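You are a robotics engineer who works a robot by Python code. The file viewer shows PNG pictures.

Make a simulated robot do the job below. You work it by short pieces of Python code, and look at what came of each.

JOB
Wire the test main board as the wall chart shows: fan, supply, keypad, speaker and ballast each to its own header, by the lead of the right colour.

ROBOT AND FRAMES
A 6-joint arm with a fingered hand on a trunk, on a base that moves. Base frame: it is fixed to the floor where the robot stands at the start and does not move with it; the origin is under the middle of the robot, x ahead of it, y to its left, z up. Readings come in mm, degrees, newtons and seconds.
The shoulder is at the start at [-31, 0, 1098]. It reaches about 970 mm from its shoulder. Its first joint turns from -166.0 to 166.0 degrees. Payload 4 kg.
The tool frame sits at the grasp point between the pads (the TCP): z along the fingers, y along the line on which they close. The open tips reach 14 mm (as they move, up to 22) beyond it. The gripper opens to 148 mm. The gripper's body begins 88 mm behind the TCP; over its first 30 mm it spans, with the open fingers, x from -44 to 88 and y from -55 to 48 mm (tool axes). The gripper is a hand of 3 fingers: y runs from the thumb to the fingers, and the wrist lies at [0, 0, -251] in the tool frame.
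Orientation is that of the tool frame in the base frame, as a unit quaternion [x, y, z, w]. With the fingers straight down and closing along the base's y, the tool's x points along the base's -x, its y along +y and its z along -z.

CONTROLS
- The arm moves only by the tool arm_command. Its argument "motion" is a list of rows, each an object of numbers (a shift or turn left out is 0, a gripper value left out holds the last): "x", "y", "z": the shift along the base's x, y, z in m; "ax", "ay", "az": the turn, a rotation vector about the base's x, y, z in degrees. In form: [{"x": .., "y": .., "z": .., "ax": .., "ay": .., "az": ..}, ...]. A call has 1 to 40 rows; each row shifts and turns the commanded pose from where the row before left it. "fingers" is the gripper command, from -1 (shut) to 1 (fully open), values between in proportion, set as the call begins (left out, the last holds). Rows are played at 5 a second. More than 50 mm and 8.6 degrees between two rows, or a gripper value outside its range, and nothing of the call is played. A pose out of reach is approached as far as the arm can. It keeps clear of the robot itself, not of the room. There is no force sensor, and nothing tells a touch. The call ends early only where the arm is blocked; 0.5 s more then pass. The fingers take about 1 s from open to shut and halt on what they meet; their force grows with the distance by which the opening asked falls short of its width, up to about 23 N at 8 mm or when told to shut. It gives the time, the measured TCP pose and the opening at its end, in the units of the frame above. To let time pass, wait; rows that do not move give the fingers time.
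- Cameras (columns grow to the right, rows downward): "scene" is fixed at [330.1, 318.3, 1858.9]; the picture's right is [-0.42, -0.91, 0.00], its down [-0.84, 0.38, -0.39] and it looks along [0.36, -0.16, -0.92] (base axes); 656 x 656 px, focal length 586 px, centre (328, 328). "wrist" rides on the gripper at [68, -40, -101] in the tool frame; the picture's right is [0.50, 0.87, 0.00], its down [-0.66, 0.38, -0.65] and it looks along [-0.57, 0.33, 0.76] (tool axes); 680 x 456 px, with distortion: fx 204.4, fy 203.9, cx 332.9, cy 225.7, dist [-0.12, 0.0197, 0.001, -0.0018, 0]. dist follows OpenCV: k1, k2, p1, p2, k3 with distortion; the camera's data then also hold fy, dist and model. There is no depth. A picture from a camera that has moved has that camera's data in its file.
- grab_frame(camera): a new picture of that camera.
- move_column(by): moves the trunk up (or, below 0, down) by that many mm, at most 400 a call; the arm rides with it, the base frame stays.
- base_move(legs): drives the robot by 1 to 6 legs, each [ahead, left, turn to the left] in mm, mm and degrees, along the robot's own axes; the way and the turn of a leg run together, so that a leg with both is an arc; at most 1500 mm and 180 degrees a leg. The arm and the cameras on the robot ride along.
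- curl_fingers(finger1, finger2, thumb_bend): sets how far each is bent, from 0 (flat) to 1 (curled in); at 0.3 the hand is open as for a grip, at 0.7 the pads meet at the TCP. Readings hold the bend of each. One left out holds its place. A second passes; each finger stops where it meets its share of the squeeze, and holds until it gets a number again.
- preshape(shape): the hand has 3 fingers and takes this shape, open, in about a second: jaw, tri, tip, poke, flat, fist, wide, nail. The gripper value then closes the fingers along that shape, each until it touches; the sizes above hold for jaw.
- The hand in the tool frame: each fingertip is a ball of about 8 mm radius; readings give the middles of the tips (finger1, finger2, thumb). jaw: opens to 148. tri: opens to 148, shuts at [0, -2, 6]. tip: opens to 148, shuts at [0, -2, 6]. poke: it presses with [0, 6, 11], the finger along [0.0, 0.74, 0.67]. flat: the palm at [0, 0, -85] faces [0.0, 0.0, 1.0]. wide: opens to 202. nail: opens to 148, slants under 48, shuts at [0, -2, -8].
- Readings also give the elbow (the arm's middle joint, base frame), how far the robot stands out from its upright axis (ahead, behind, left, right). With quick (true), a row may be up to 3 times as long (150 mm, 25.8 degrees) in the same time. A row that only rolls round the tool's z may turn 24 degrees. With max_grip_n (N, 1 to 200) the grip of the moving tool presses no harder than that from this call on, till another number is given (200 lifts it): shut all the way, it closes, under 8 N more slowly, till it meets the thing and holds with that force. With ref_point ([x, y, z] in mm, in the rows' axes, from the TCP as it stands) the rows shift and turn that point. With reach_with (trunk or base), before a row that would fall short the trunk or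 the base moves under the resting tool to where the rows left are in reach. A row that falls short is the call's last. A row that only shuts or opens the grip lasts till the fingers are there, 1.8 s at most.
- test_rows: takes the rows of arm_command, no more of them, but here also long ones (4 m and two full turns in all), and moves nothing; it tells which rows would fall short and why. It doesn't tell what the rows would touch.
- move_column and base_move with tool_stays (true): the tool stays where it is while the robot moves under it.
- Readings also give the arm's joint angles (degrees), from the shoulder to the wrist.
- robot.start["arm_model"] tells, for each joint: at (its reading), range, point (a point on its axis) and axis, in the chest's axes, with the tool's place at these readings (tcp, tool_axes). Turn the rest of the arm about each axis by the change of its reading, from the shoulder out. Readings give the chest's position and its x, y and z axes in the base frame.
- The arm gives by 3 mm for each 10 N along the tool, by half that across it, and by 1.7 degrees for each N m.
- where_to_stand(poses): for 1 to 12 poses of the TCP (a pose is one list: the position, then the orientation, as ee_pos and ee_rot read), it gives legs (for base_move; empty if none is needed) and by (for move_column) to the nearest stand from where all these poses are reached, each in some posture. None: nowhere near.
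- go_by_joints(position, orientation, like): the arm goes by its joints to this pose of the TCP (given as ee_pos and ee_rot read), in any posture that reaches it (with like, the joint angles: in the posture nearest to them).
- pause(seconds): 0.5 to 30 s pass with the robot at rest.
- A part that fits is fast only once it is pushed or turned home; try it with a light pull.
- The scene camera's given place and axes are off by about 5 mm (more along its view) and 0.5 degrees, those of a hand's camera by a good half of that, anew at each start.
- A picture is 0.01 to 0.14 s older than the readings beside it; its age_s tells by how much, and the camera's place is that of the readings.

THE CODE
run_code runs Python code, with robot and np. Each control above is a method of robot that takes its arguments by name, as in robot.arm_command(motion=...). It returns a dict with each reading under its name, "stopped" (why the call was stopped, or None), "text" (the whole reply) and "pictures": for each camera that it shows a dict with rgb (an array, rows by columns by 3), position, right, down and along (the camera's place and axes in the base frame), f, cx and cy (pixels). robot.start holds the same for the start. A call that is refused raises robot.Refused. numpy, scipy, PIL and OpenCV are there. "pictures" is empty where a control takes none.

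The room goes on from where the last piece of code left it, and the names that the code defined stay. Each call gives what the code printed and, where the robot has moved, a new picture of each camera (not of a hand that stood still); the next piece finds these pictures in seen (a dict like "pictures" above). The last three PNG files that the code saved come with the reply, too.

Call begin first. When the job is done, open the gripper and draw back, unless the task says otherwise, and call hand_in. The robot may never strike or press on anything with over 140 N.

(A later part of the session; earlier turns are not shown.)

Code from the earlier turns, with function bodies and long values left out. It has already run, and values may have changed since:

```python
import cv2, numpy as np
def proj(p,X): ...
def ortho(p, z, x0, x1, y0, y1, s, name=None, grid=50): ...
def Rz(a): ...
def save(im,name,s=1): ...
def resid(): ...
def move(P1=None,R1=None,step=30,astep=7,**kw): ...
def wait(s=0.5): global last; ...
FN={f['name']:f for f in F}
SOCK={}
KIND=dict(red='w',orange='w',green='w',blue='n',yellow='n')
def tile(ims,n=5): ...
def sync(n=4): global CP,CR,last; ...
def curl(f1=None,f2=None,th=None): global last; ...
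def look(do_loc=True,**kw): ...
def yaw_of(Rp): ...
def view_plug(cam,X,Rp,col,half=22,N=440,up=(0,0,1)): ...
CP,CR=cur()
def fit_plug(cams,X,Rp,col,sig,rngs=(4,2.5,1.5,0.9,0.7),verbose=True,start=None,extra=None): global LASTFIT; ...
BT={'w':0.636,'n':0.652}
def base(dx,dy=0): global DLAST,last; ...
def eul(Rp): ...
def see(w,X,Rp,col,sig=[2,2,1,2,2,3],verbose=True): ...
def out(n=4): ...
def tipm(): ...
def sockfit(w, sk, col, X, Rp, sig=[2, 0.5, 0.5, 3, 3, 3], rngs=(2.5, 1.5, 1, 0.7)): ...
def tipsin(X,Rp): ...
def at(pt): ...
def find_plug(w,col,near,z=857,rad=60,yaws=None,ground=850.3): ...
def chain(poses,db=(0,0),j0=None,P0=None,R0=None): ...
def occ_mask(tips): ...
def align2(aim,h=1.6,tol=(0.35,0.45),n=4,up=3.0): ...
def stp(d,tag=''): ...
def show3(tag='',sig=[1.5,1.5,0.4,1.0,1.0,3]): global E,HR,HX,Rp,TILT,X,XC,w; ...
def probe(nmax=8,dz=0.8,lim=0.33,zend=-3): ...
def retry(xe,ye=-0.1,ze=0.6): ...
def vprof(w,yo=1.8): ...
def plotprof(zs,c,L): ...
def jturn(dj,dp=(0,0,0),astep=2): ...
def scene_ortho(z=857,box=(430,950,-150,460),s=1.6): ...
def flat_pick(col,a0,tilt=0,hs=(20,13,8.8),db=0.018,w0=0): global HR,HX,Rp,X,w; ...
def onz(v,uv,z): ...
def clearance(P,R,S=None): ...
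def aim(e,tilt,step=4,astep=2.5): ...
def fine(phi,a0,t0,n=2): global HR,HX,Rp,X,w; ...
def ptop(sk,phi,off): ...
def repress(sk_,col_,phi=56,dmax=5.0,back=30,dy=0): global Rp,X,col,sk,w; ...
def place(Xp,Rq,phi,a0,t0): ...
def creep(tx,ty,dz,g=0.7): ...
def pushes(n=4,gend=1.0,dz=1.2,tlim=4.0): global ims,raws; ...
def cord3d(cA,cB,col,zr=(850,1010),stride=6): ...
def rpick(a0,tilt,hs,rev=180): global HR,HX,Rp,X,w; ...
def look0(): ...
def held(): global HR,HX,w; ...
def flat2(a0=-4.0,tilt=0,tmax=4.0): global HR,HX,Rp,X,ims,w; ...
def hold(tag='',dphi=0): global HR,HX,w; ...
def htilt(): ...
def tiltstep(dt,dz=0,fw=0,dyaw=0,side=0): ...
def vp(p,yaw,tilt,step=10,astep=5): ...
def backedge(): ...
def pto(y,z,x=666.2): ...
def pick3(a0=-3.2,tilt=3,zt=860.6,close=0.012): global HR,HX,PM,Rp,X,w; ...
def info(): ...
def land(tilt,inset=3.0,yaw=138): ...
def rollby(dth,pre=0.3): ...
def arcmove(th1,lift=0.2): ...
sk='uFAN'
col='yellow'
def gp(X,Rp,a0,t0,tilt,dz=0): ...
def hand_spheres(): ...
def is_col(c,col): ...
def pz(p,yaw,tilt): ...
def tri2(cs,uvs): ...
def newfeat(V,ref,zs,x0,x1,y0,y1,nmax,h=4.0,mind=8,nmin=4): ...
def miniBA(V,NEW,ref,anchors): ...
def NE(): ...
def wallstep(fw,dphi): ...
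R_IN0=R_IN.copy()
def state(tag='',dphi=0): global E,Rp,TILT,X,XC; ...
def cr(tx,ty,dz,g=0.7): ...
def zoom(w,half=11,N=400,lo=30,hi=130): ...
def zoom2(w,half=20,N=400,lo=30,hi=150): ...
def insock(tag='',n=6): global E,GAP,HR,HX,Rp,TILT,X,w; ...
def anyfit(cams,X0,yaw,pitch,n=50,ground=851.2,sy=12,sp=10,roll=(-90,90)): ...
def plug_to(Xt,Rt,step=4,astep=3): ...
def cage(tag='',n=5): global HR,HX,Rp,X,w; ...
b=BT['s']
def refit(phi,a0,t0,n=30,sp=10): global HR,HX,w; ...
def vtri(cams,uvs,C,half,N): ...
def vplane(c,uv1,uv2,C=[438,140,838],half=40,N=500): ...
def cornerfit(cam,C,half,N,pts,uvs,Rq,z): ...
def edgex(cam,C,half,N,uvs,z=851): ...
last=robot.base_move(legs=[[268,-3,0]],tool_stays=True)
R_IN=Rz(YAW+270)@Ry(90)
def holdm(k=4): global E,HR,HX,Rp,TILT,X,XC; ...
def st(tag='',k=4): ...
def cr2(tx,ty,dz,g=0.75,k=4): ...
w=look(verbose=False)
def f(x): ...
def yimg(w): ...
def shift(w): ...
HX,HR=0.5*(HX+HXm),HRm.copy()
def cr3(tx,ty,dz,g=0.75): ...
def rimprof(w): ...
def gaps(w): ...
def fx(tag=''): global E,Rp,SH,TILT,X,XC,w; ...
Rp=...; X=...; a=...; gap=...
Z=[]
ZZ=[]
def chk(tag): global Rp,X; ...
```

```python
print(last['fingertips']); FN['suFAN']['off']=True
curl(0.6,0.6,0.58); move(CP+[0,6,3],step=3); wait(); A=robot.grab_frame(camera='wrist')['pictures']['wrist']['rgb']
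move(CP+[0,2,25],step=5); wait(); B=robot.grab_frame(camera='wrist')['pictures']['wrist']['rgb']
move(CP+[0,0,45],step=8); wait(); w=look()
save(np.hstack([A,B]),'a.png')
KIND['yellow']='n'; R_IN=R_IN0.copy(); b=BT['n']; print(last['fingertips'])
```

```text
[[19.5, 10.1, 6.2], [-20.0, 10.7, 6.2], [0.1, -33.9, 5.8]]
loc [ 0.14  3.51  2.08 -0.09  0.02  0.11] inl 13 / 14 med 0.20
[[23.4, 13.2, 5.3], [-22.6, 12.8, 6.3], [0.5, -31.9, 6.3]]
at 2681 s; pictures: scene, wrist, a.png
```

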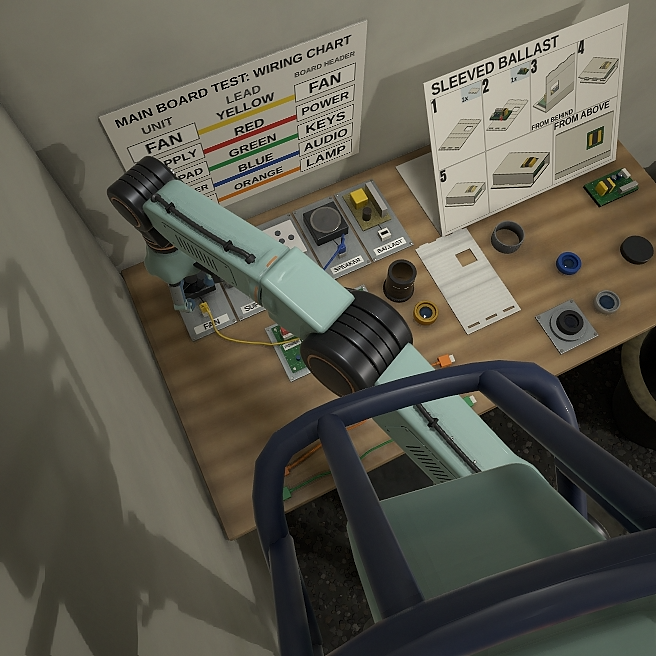

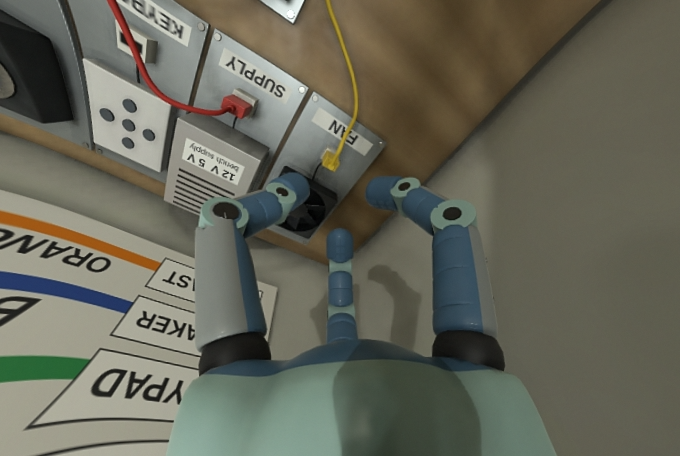

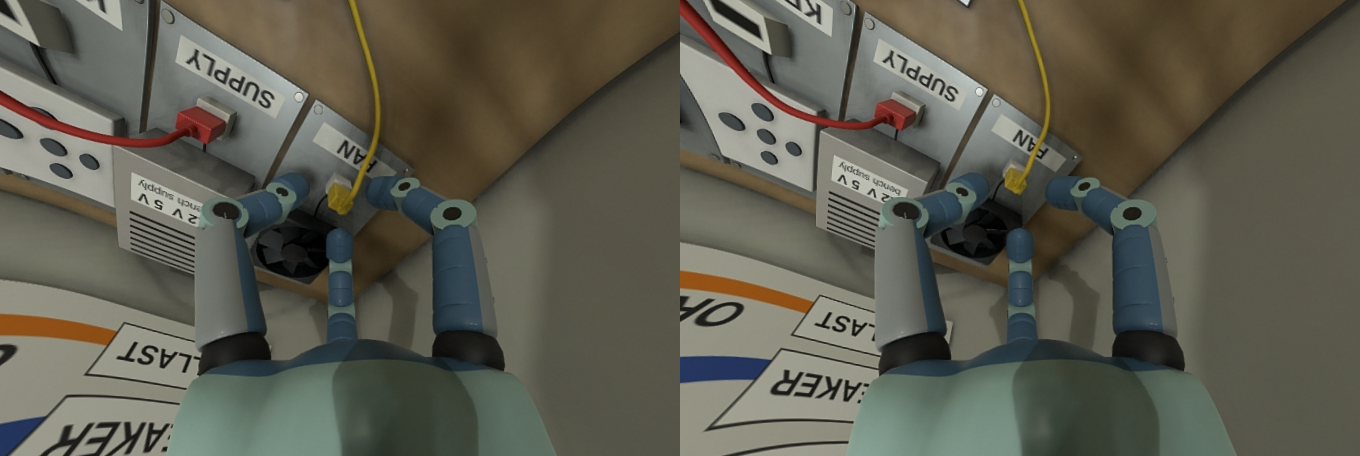

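```python
PP=np.array([0,8.2,5.9]); TY=8.2; TZ=5.9
curl(0.6,0.6,0.6); VW=[]
vp((780,335,1000),260,-5,step=20)
for a in [((720,320,1010),235,-10),((640,270,1020),200,-15),((620,150,1030),182,-15),((620,30,1030),170,-15)]:
    P,R=pz(*a); print(clearance(P,R)['wall']); vp(*a,step=25,astep=8); wait(); w=look(); VW.append(w)
save(tile([v_['rgb'] for v_ in VW],2),'a.png')
```

```text
88.55585778883756
loc [-1.24  1.81  3.02  0.03 -0.01 -0.18] inl 5 / 5 med 0.04
120.59973945334082
no features
210.4829510371103
loc [ 0.77  1.34  1.5  -0.05 -0.04  0.16] inl 5 / 5 med 0.08
314.8478029896644
off by [-0.9 -1.5  4.7  0.2 -0.  -0.1]
loc [-1.28 -1.12  4.48  0.05 -0.03 -0.05] inl 4 / 4 med 0.06
at 2691 s; pictures: scene, wrist, a.png
```

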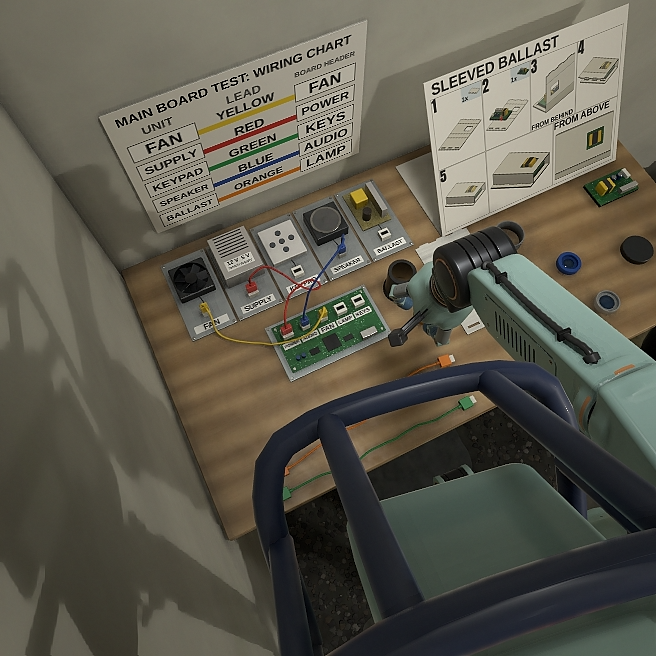

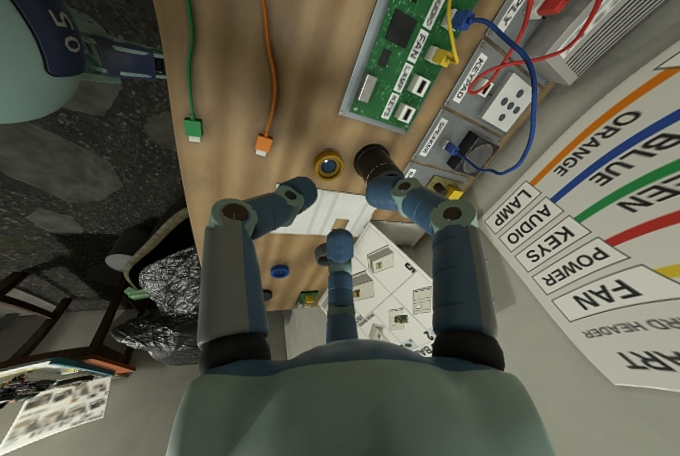

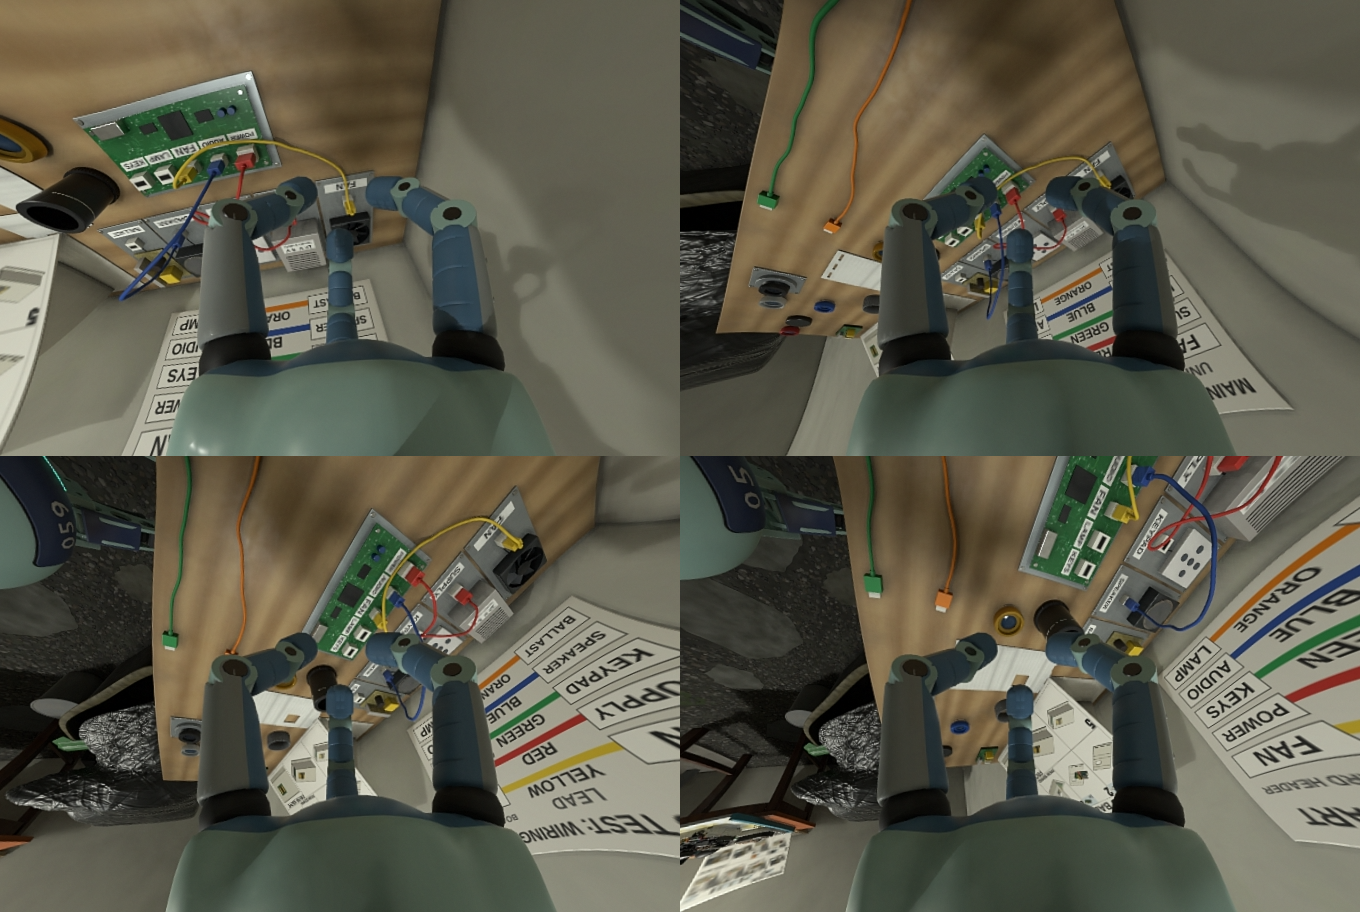

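```python
sc=robot.grab_frame(camera='scene')['pictures']['scene']
def colmask(rgb,c):
    f=rgb.astype(np.float32); R,G,B=f[...,0],f[...,1],f[...,2]
    if c=='blue': return (B>1.6*R)&(B>1.35*G)&(B>35)
    if c=='red': return (R>1.9*G)&(R>1.8*B)&(R>55)
    if c=='yellow': return (R>2.2*B)&(G>1.9*B)&(G>0.72*R)&(R>80)
    if c=='green': return (G>1.5*R)&(G>1.25*B)&(G>45)
    if c=='orange': return (R>1.6*G)&(G>1.4*B)&(R>90)
def carve(cams,c,box=(660,900,20,370,880,1040),st_=2.5,nmin=4,tol=1.6):
    g=np.stack(np.meshgrid(np.arange(box[0],box[1],st_),np.arange(box[2],box[3],st_),np.arange(box[4],box[5],st_),indexing='ij'),-1).reshape(-1,3); n=np.zeros(len(g),int)
    for i,cm in enumerate(cams):
        dt=cv2.distanceTransform((~colmask(cm['rgb'],c)).astype(np.uint8),cv2.DIST_L2,3); idx=np.nonzero(n+(len(cams)-i)>=nmin)[0]
        uv=proj(cm,g[idx]); r=g[idx]-np.array(cm['position']); ok=(r@np.array(cm['along'])>0.45*np.linalg.norm(r,axis=1))&(uv[:,0]>0)&(uv[:,1]>0)&(uv[:,0]<dt.shape[1]-1)&(uv[:,1]<dt.shape[0]-1)
        u=uv[ok].round().astype(int); n[idx[ok]]+=dt[u[:,1],u[:,0]]<=(tol if 'dist' in cm and cm.get('dist') is not None else 3)
    return g[n>=nmin]
CORD={c:carve([v_['cam'] for v_ in VW]+[sc],c) for c in ('red','blue','yellow')}
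def plotc(CORD,extra=None):
    A=np.full((700,1100,3),255,np.uint8); s=2
    for c,P in CORD.items():
        k={'red':(220,0,0),'blue':(0,0,255),'yellow':(200,170,0),'green':(0,150,0),'orange':(255,120,0)}.get(c,(0,0,0))
        for p in P:
            cv2.circle(A,(int((380-p[1])*s*0.9),int((920-p[0])*s*0.9)),1,k,-1); cv2.circle(A,(int((380-p[1])*s*0.9),int(690-(p[2]-850)*1.0)),1,k,-1); cv2.circle(A,(int(780+(p[2]-850)*1.5),int((920-p[0])*s*0.9)),1,k,-1)
    for n_,p in SOCK.items(): cv2.drawMarker(A,(int((380-p[1])*1.8),int((920-p[0])*1.8)),(0,0,0),0,10); cv2.putText(A,n_,(int((380-p[1])*1.8)-15,int((920-p[0])*1.8)+20),0,0.35,(0,0,0))
    for z in range(850,1051,50): cv2.putText(A,str(z),(int(780+(z-850)*1.5)-12,12),0,0.4,(0,0,0)); cv2.line(A,(int(780+(z-850)*1.5),15),(int(780+(z-850)*1.5),480),(210,210,210)); cv2.line(A,(0,690-(z-850)),(760,690-(z-850)),(210,210,210))
    return A
save(plotc(CORD),'a.png')
def thin(P,d=14):
    o=[]
    for p in P:
        if all(np.linalg.norm(p-q)>d for q in o): o.append(P[np.linalg.norm(P-p,axis=1)<7].mean(0))
    return np.array(o).round(0)
for c in CORD: print(c,len(CORD[c]),thin(CORD[c]).astype(int).tolist())
```

```text
red 1389 [[709, 227, 921], [717, 222, 908], [722, 220, 893], [725, 224, 923], [727, 216, 882], [731, 228, 886], [732, 221, 905], [737, 218, 928], [739, 215, 882], [741, 218, 916], [751, 210, 925], [777, 138, 904], [775, 158, 920], [786, 150, 909], [787, 136, 892], [801, 140, 893], [826, 246, 921], [828, 225, 933], [828, 241, 888], [827, 250, 907], [830, 255, 893], [837, 234, 924], [838, 244, 914], [838, 246, 882], [839, 248, 900], [845, 210, 922], [848, 225, 920], [848, 248, 890], [852, 235, 911], [857, 215, 913], [866, 220, 905]]
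blue 1877 [[718, 190, 909], [720, 189, 890], [726, 182, 882], [728, 186, 925], [730, 182, 940], [729, 184, 898], [734, 177, 952], [736, 188, 885], [742, 164, 981], [745, 151, 996], [747, 141, 1005], [752, 127, 1014], [759, 115, 1018], [757, 134, 1002], [767, 104, 1016], [765, 120, 1008], [777, 94, 1010], [775, 110, 1006], [787, 87, 1003], [796, 81, 997], [814, 84, 913], [821, 67, 915], [820, 71, 902], [825, 69, 886], [829, 60, 898], [834, 59, 882], [836, 64, 910], [837, 64, 922], [834, 73, 895], [846, 52, 882], [845, 58, 894], [844, 68, 882], [858, 47, 881]]
yellow 1532 [[700, 178, 909], [705, 164, 918], [704, 183, 893], [709, 169, 901], [715, 156, 908], [718, 154, 891], [716, 155, 922], [724, 145, 900], [724, 147, 882], [726, 149, 913], [727, 158, 900], [735, 140, 882], [735, 151, 890], [744, 148, 882], [788, 338, 884], [790, 332, 914], [794, 335, 901], [802, 338, 884], [803, 336, 908], [812, 336, 895], [818, 336, 882], [824, 341, 898], [831, 343, 886], [843, 343, 881]]
at 2691 s; pictures: a.png
```

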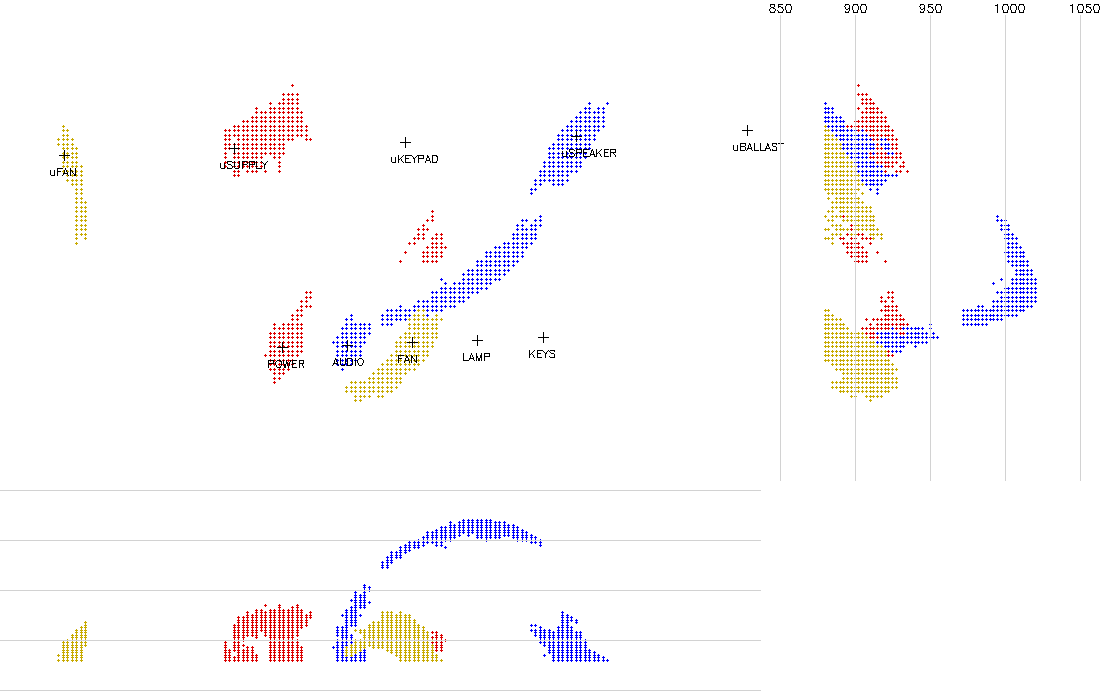

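```python
import linecache,re
ks=sorted([k for k in linecache.cache if re.fullmatch(r'code\d+',k)],key=lambda k:int(k[4:])); print(len(ks),ks[0],ks[-1])
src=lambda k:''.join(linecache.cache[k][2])
hits=[k for k in ks if 'flat2(' in src(k) or '(662,100,935)' in src(k)]; print(hits)
k0=[k for k in ks if '(662,100,935)' in src(k)]; print(k0)
```

```text
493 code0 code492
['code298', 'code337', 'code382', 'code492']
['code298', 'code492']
at 2691 s; pictures: none, as the robot has not moved
```

```python
col='orange'; sk='LAMP'; b=BT['w']; print(R_IN.round(2))
base(-155,-28)
last=robot.move_column(by=-70); sync(2); print(last['chest position'],CP)
chain([('mid',pz((540,20,960),220,0)),('pick0',pz((562,-10,900),262,0)),('pick',pz((562,-10,860),262,0)),('ped0',pz((667,88,880),272,0)),('ped67',pz((667,88,880),272,67)),('ins',pz((731,114,900),182,-33))])
curl(b-0.022,b-0.022,0.6)
vp((540,20,960),220,0,step=20,astep=8); vp((562,-8,895),262,0,step=15,astep=8); wait(); w=look()
X,Rp=find_plug(w,col,(564,-15),rad=35,yaws=[242,262,282])
save(view_plug(w['cam'],X,Rp,col,30,440),'a.png')
```

```text
[[ 0.    0.04 -1.  ]
 [ 0.   -1.   -0.04]
 [-1.    0.    0.  ]]
[114.7, 16.2, 0.6] None
sync [ 452.6   -4.5 1036.3] [0.7 0.8 0.7]
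sync [452.4  -4.8 967.4] [0.4 0.3 0.2]
[49.5, 18.7, 977.0] [452.35  -4.85 967.4 ]
mid            [  2.   2.   0. 101.   0.  65. -41.] e0.0 ring 113
pick0          [  6.   9.   0. 101.   1.  58. -88.] e0.0 ring 51
pick           [  6.  12.   0. 104.   1.  52. -88.] e0.0 ring 33
ped0           [ -6.  26.   0.  76.  -1.  66. -85.] e0.0 tube 33
ped67          [-27.  48.   0.  63. -61. 100. -50.] e0.0 tube 68
ins            [-10.  17.   0.  98. -17.  22.  22.] e0.0 tube 40
loc [-0.03 -0.37 -0.52 -0.01  0.01 -0.01] inl 1 / 1 med 0.00
multi [564.9 -17.8 855.7] [-96.5  -0.1   5.1] (100, 104) lowest 850.1
at 2705 s; pictures: scene, wrist, a.png
```

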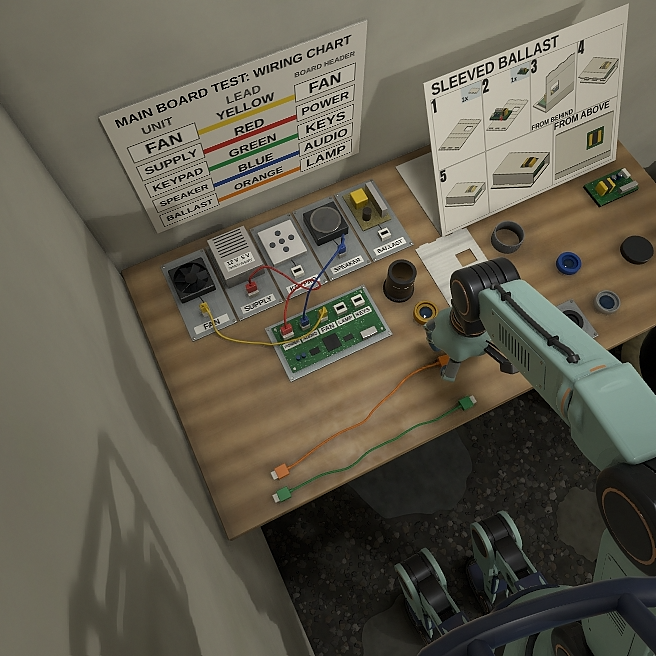

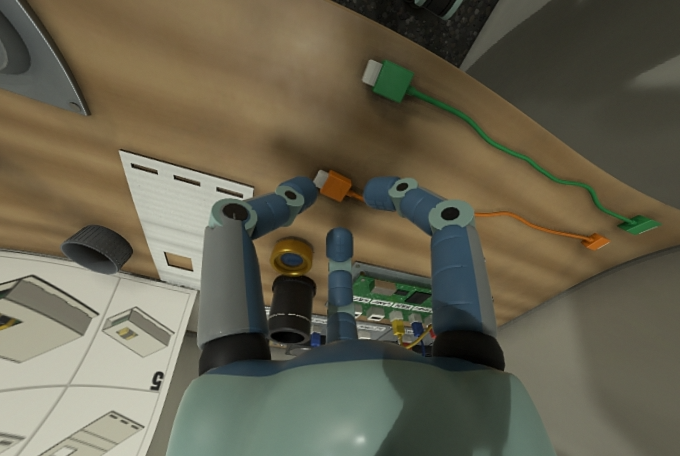

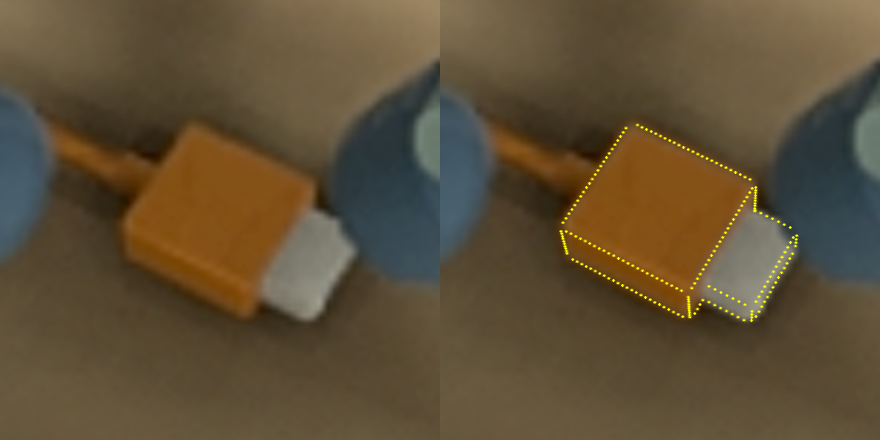

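```python
Rp=Rz(yaw_of(Rp)); flat2(-3.0)
print(last['fingertips'],resid().round(1))
```

```text
see [565.3 -17.7 856.4] [-97.1  -0.7   3. ] 68 78
    [[-4.4, -21.9, 17.3], [-4.7, 22.8, 14.6]] [-0.3  0.8 -0.2]
  see [564.9 -18.7 856.4] [-97.8  -1.    3.7] 53 65
    [[-5.6, -21.5, 9.6], [-6.1, 23.1, 6.4]] [ 1.2  2.8 -0.8]
  see [566.  -18.4 856.1] [-97.7  -1.8   3.8] 65 78
    [[-3.1, -20.3, 7.5], [-3.0, 19.1, 5.4]] [[19.5, 11.2, 6.0], [-19.9, 10.6, 5.4]]
  see [566.1 -17.7 856.3] [-98.6  -2.4   4.2] 68 81
    [[-2.2, -20.0, 6.5], [-2.6, 19.4, 4.2]] [[19.5, 11.2, 6.0], [-19.9, 10.6, 5.4]] [-0.7  1.5 -0.7]
  see [566.  -17.9 856.5] [-98.8  -3.1   4.3] 67 84
    [[-2.3, -19.9, 5.4], [-3.9, 19.6, 3.1]] [[19.5, 11.2, 6.0], [-20.1, 11.6, 5.5]] [ 0.1  1.2 -1.1]
  see [565.6 -18.2 856.2] [-98.6  -2.9   3.5] 69 86
    [[-2.8, -19.5, 4.5], [-3.6, 19.4, 2.1]] [[19.5, 11.2, 6.0], [-19.5, 11.0, 6.1]] [ 0.3  1.4 -0.5]
[[19.5, 11.2, 6.0], [-19.5, 11.0, 6.1], [0.8, -26.7, 6.3]] [ 0.3  1.4 -0.5  0.2 -0.1  0.2]
at 2715 s; pictures: scene, wrist, b.png
```

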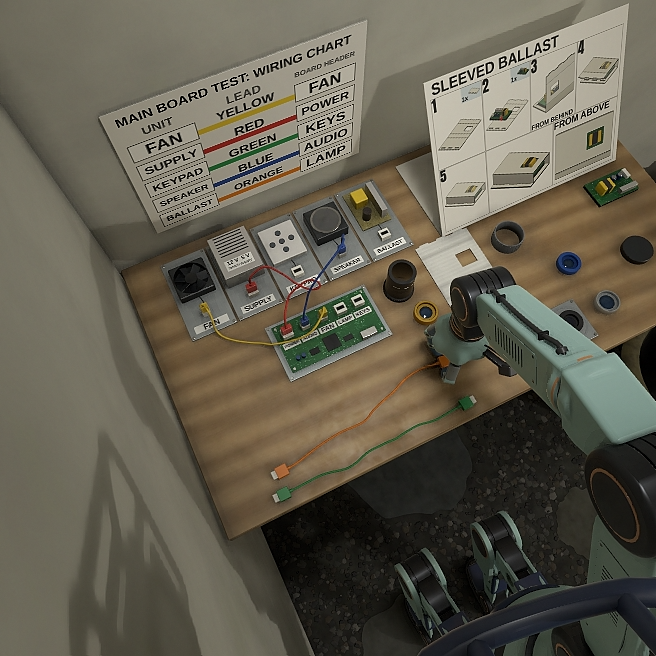

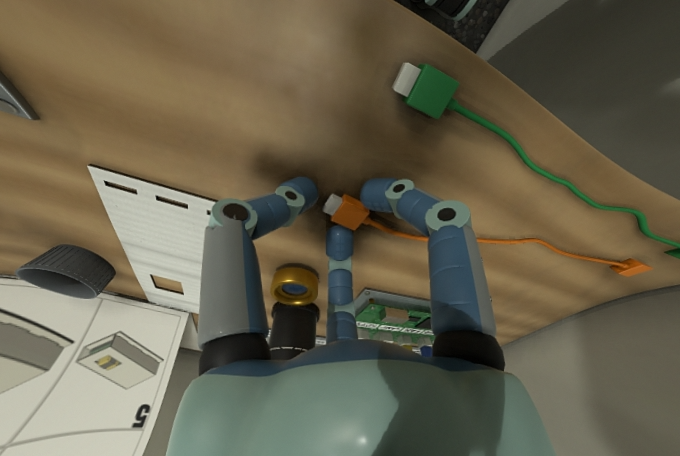

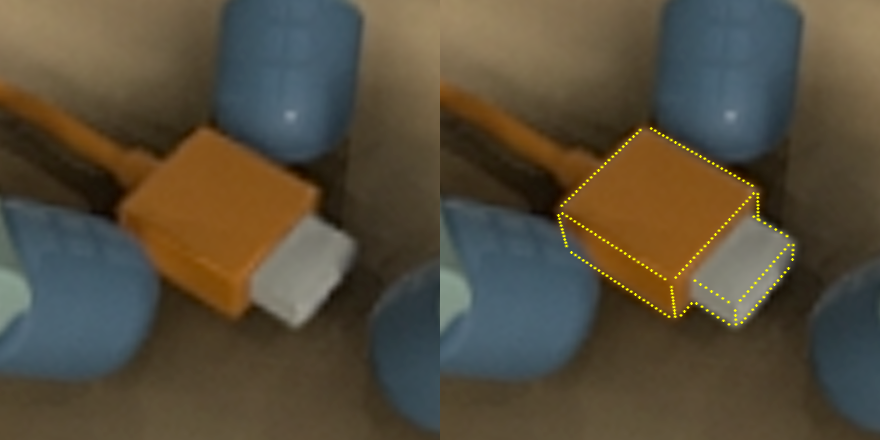

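```python
ims=[];raws=[]; TY=9.5; TZ=5.9
curl(b+0.012,b+0.012,0.6); wait(); hold('pinch'); print(last['fingertips'])
move(CP+[0,0,6],step=3); wait(); hold('l6')
move(CP+[0,4,20],step=6); wait(); hold('l26'); out(3)
```

```text
pinch phi -13.9 pinch [-2.4  0.  -1.6] inl 24 X [567.2 -18.6 861.6] [-97.3 -13.9   3.6] d [0. 0. 0.] 0 [0.65, 0.63, 0.59]
[[14.2, 9.8, 5.2], [-18.0, 9.9, 6.7], [0.1, -27.1, 4.6]]
l6 phi -3.4 pinch [-2.9 -0.9 -6.4] inl 13 X [563.8 -18.8 872. ] [-99.   -3.4   0.5] d [0. 0. 0.] 0 [0.63, 0.64, 0.6]
l26 phi 3.0 pinch [-2.2 -0.2 -8.1] inl 7 X [563.9 -14.6 892.8] [-100.4    3.    -0.4] d [-0.6  0.4 -0.6] 1 [0.65, 0.63, 0.6]
at 2721 s; pictures: scene, wrist, a.png
```

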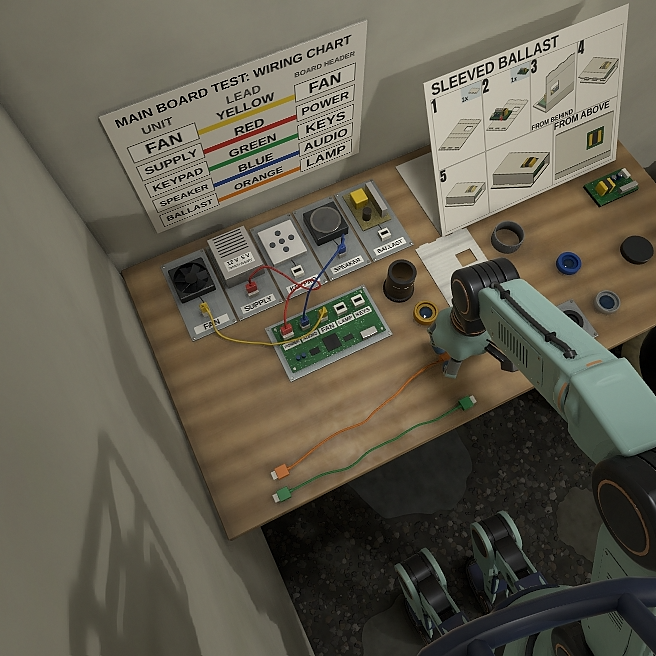

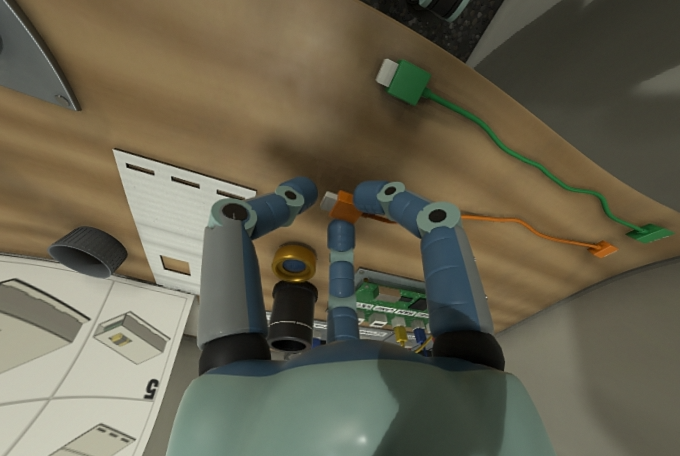

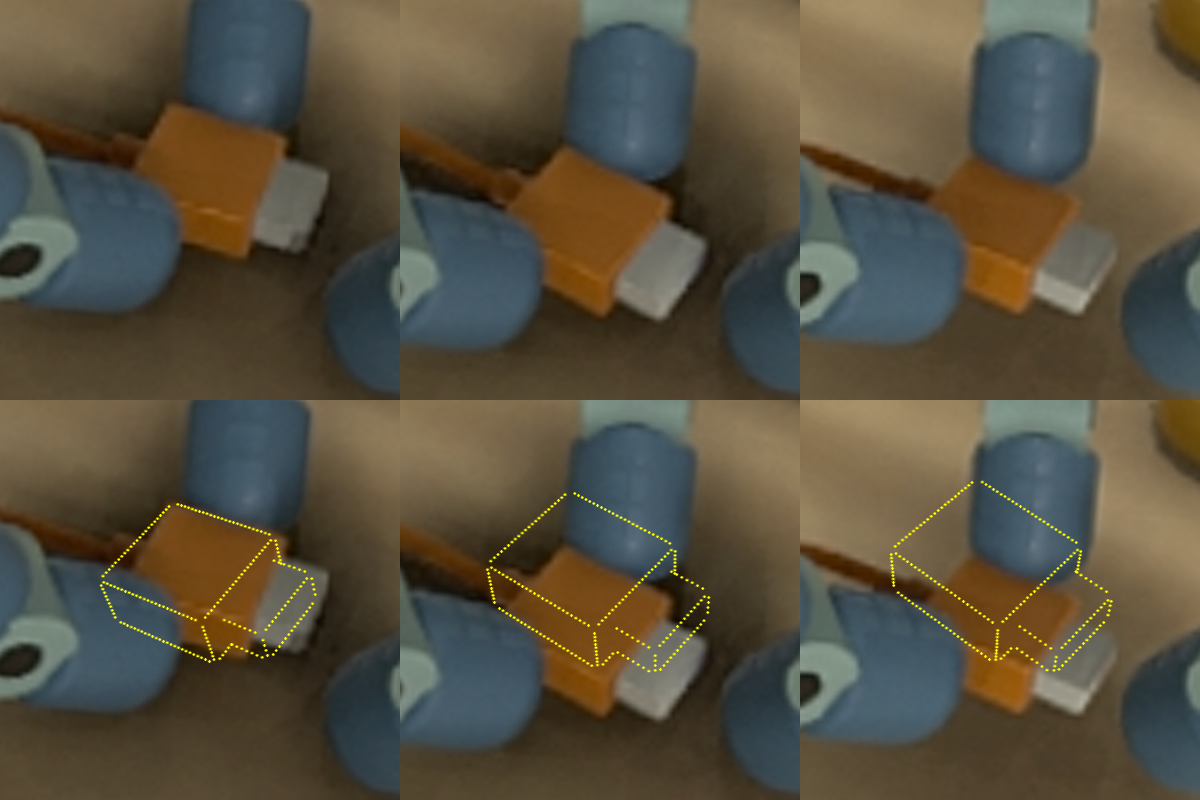

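```python
refit(-8,-3,4,n=30,sp=10); print(last['fingertips'],at(HX).round(1),eul(w['TR']@HR))
```

```text
80 phi -1.5 [[-5.2, -15.7, 1.8], [-3.0, 16.0, 6.2]] [-0.96  0.12  0.24]
80 phi -2.3 [[-5.1, -15.4, 1.5], [-3.2, 16.2, 6.1]] [-0.96  0.11  0.25]
81 phi -1.8 [[-5.2, -15.5, 1.5], [-3.1, 16.1, 6.2]] [-0.96  0.12  0.25]
81 phi -1.4 [[-5.2, -15.6, 1.8], [-3.0, 16.1, 6.1]] [-0.96  0.13  0.24]
[[16.9, 8.0, 5.6], [-14.9, 10.0, 8.9], [0.5, -26.5, 5.6]] [562.9 -16.7 879.8] [-89.2  -1.4 -13.9]
at 2721 s; pictures: a.png
```

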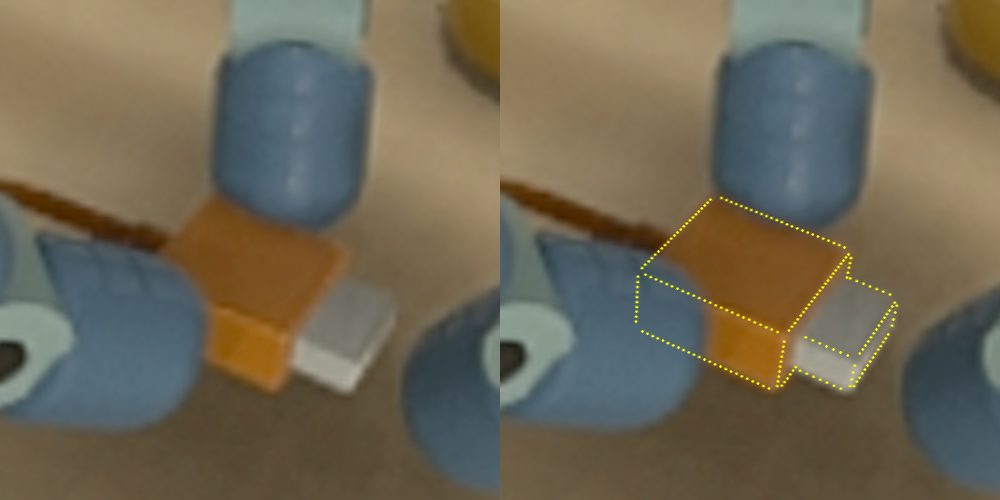

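```python
move(CP+[0,-4,-21],step=4); wait(); move(CP+[0,0,-1.8]); wait()
curl(b-0.004,b-0.004,0.6); curl(b-0.022,b-0.022,0.6); move(CP+[0,0,8],step=3); wait(); w=look0()
X,Rp=find_plug(w,col,(564,-18),rad=35,yaws=[252,272,292],ground=851)
save(view_plug(w['cam'],X,Rp,col,30,440),'a.png'); print(tipsin(X,Rp),last['fingertips'],at(tipm()))
```

```text
multi [565.1 -21.3 856.7] [-91.1  -2.7   4.3] (70, 78) lowest 850.8
[[-8.8, -19.0, 17.6], [-4.9, 24.1, 12.6]] [[21.2, 12.0, 4.2], [-22.4, 12.5, 5.7], [0.5, -26.5, 5.6]] [566.61 -13.79 871.62]
at 2728 s; pictures: scene, wrist, a.png
```

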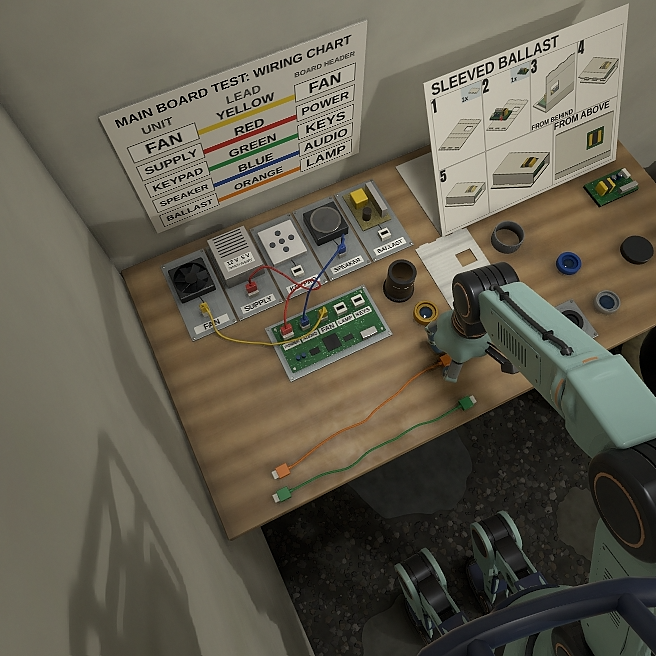

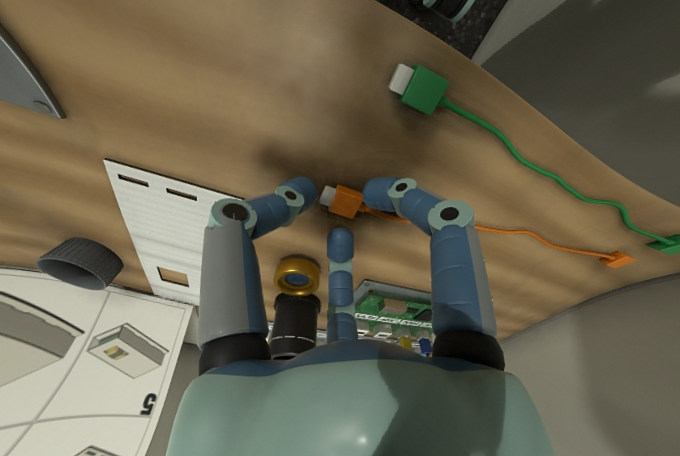

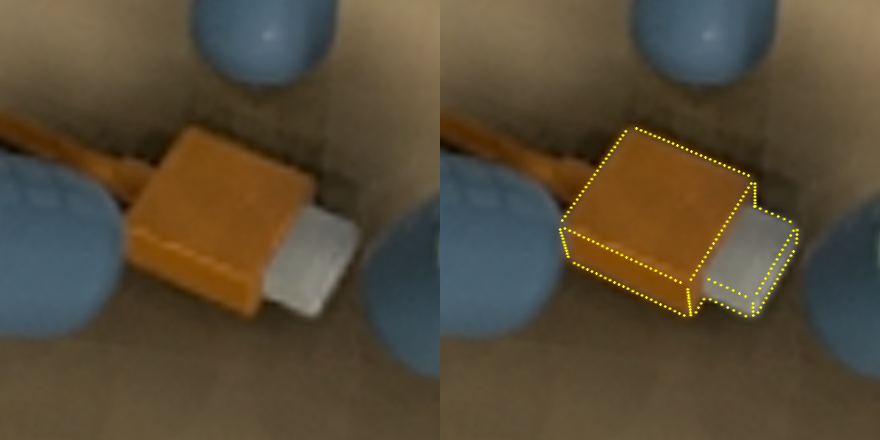

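```python
Rp=Rz(yaw_of(Rp)+1.0); X[2]=856.2; flat2(-2.0,tmax=4.3)
curl(b-0.003,b-0.003,0.6); wait(); w=look0(); X,Rp=see(w,X,Rp,col); print(tipsin(X,Rp),at(tipm()).round(1),last['fingertips'],resid().round(1))
HX,HR=w['TR'].T@(X-w['TP']),w['TR'].T@Rp; save(view_plug(w['cam'],X,Rp,col,30,440),'b.png')
```

```text
see [564.5 -20.5 856.5] [-89.3  -0.6   1.9] 56 71
    [[-3.2, -20.0, 18.4], [-3.1, 23.5, 15.5]] [-0.5  0.8 -1. ]
  see [565.4 -21.8 856.8] [-89.9  -1.    4.2] 58 68
    [[-4.8, -21.3, 11.1], [-5.7, 22.1, 6.4]] [-2.1  1.7 -1.8]
  see [564.8 -21.4 856.8] [-89.9  -1.6   4.4] 48 59
    [[-1.7, -19.0, 8.2], [-2.6, 21.1, 3.8]] [[20.4, 11.4, 5.3], [-20.0, 11.9, 6.6]]
  see [564.1 -21.4 856.9] [-89.8  -1.5   4.1] 61 72
    [[-1.7, -19.1, 7.0], [-2.6, 21.1, 2.9]] [[20.4, 11.4, 5.3], [-20.0, 11.9, 6.6]] [ 0.3  1.3 -1.2]
  see [564.1 -22.6 856.7] [-89.7  -1.6   4.6] 59 68
    [[-3.0, -19.7, 6.6], [-3.9, 20.4, 2.1]] [[20.4, 11.4, 5.3], [-20.0, 11.9, 6.6]] [ 1.2  1.4 -1. ]
  see [564.9 -22.2 856.5] [-90.2  -1.9   4.1] 65 77
    [[-2.4, -20.8, 5.8], [-3.6, 19.3, 1.7]] [[20.4, 11.4, 5.3], [-20.0, 11.9, 6.6]] [-0.5  0.9 -0.1]
  see [564.8 -22.2 856.2] [-90.   -2.4   3.9] 59 69
[[-1.7, -19.5, 6.0], [-2.2, 16.9, 2.1]] [563.2 -20.1 860. ] [[19.2, 10.6, 5.3], [-17.3, 10.6, 6.7], [0.5, -26.5, 5.6]] [-0.4  0.9 -0.1  0.2  0.  -0.2]
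at 2738 s; pictures: scene, wrist, b.png
```

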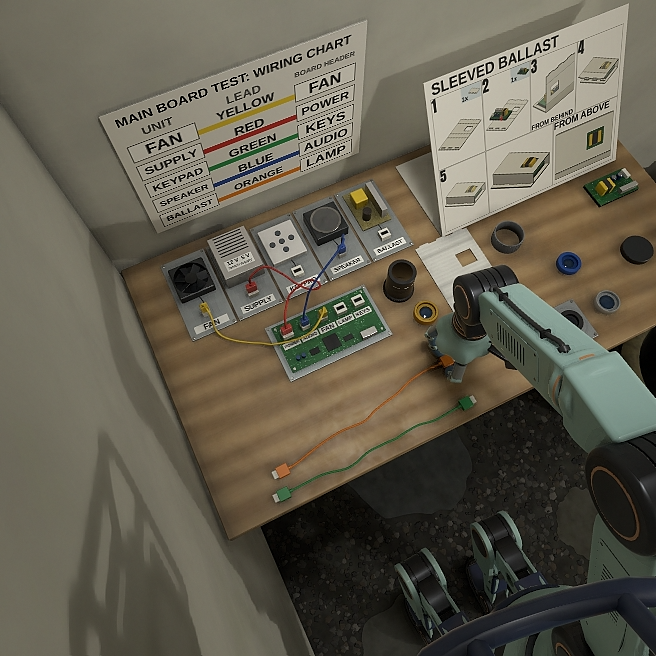

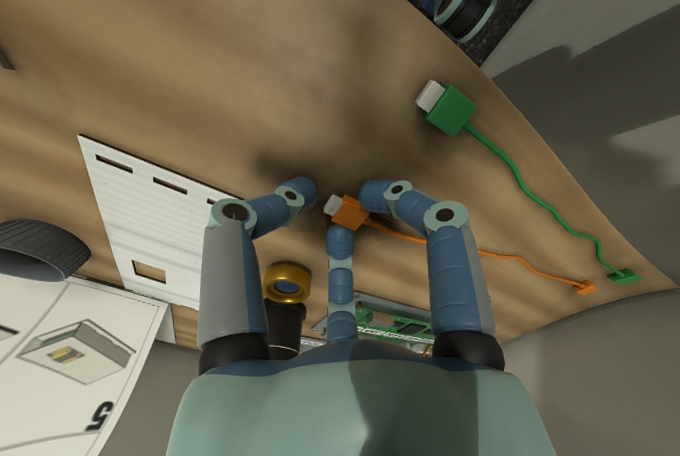

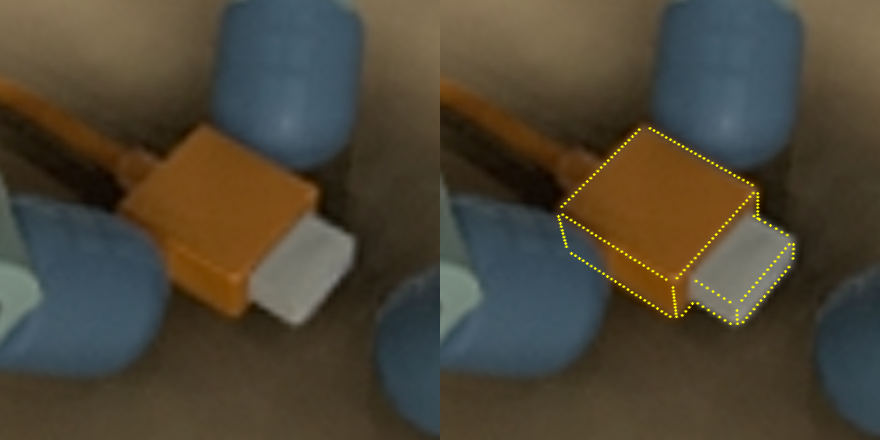

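```python
ims=[]; move(CP+[0.6,0,0.4]); wait()
curl(b+0.011,b+0.011,0.6); wait(); print(last['bend'],last['fingertips'][:2]); held()
move(CP+[0,0,5],step=2); wait(); held(); print(last['fingertips'][:2])
move(CP+[0,3,8],step=4); wait(); held(); print(last['fingertips'][:2])
save(tile(ims,3),'b.png'); refit(-5,-2,4,n=16,sp=8)
```

```text
[0.64, 0.64, 0.6] [[15.9, 8.7, 7.2], [-16.2, 10.3, 6.1]]
held [-0.6  7.8  9.8] inl 57 tips [[-1.5, -16.2, 3.9], [-1.7, 15.9, 2.6]] world [565.4 -22.9 856.6] [-86.8  -3.    4.4]
held [ 2.4  8.  11.2] inl 19 tips [[-5.1, -16.5, 3.3], [0.3, 16.3, 2.9]] world [562.4 -22.7 860.3] [-88.9   4.    2.6]
[[19.1, 12.8, 8.3], [-13.8, 7.6, 7.5]]
held [ 2.8  8.2 11.8] inl 68 tips [[-2.3, -16.6, 3.9], [-1.8, 16.7, 3.9]] world [561.9 -19.5 867.6] [-97.3   1.    1.3]
[[19.1, 12.8, 8.3], [-13.8, 7.6, 7.5]]
69 phi -1.9 [[-2.1, -16.3, 3.7], [-2.5, 17.0, 2.8]] [-0.98 -0.17 -0.05]
69 phi -1.4 [[-2.3, -16.2, 2.7], [-2.5, 17.1, 3.3]] [-0.99 -0.16 -0.01]
70 phi -1.3 [[-2.2, -16.3, 2.8], [-2.4, 17.0, 3.4]] [-0.99 -0.16 -0.01]
71 phi -2.5 [[-2.0, -16.2, 3.8], [-2.6, 17.1, 2.7]] [-0.98 -0.17 -0.06]
at 2744 s; pictures: scene, wrist, b.png, a.png
```

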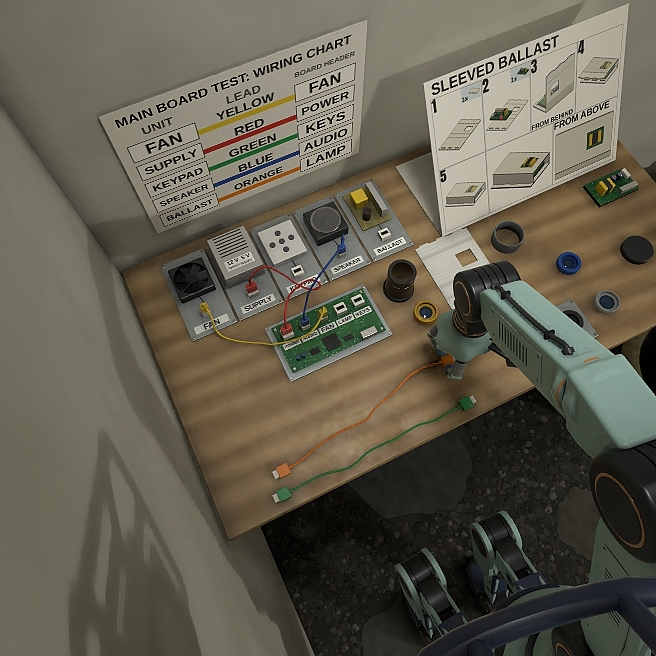

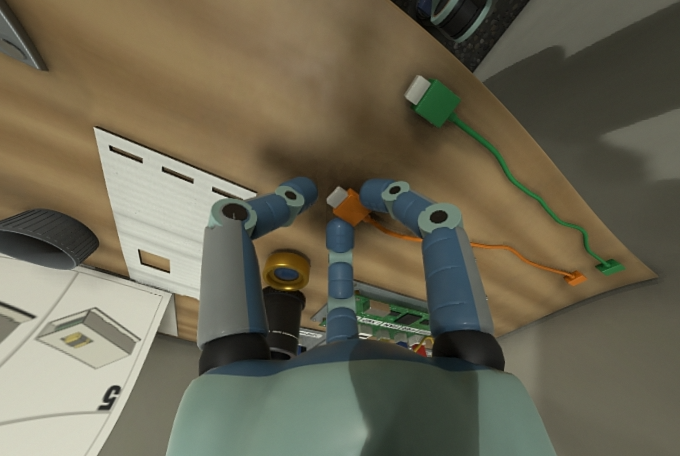

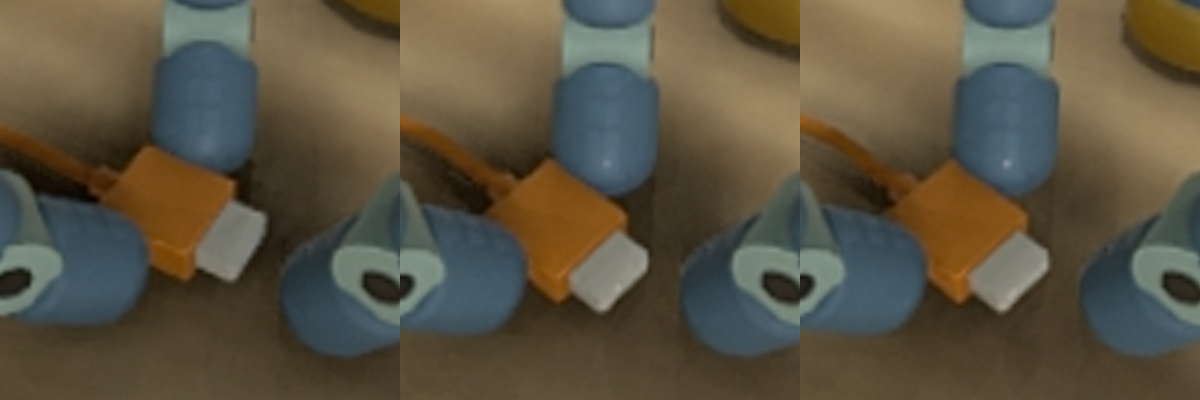

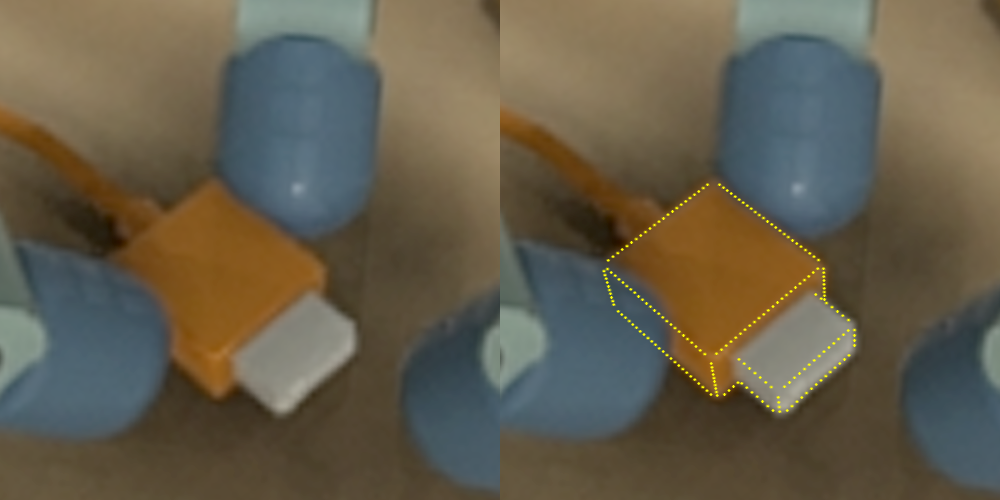

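```python
ims=[];raws=[]; TY=10.2; TZ=7.9
plug_to((575,-5,885),Rz(266),step=5); hold('a')
plug_to((615,45,893),Rz(270),step=8); hold('b')
plug_to((666,87,890),Rz(272),step=8); hold('c'); out(3)
o=ortho(w['cam'],875.2,630,710,40,130,8); save(o,'b.png')
```

```text
a phi -3.8 pinch [-2.4  0.4  3.3] inl 78 X [575.1  -5.2 885. ] [-93.7  -1.2   0.6] d [0. 0. 0.] 0 [0.62, 0.65, 0.6]
b phi -7.6 pinch [-2.5  0.5  3.1] inl 87 X [615.1  45.1 891.5] [-90.5  -3.7   0.4] d [ 0.2  0.4 -1.8] 7 [0.62, 0.65, 0.6]
c phi -4.6 pinch [-2.2  0.2  3.7] inl 71 X [665.7  87.1 890.6] [-84.9   3.1  -2.1] d [-0.4  0.  -0.6] 16 [0.62, 0.65, 0.6]
at 2751 s; pictures: scene, wrist, a.png, b.png
```

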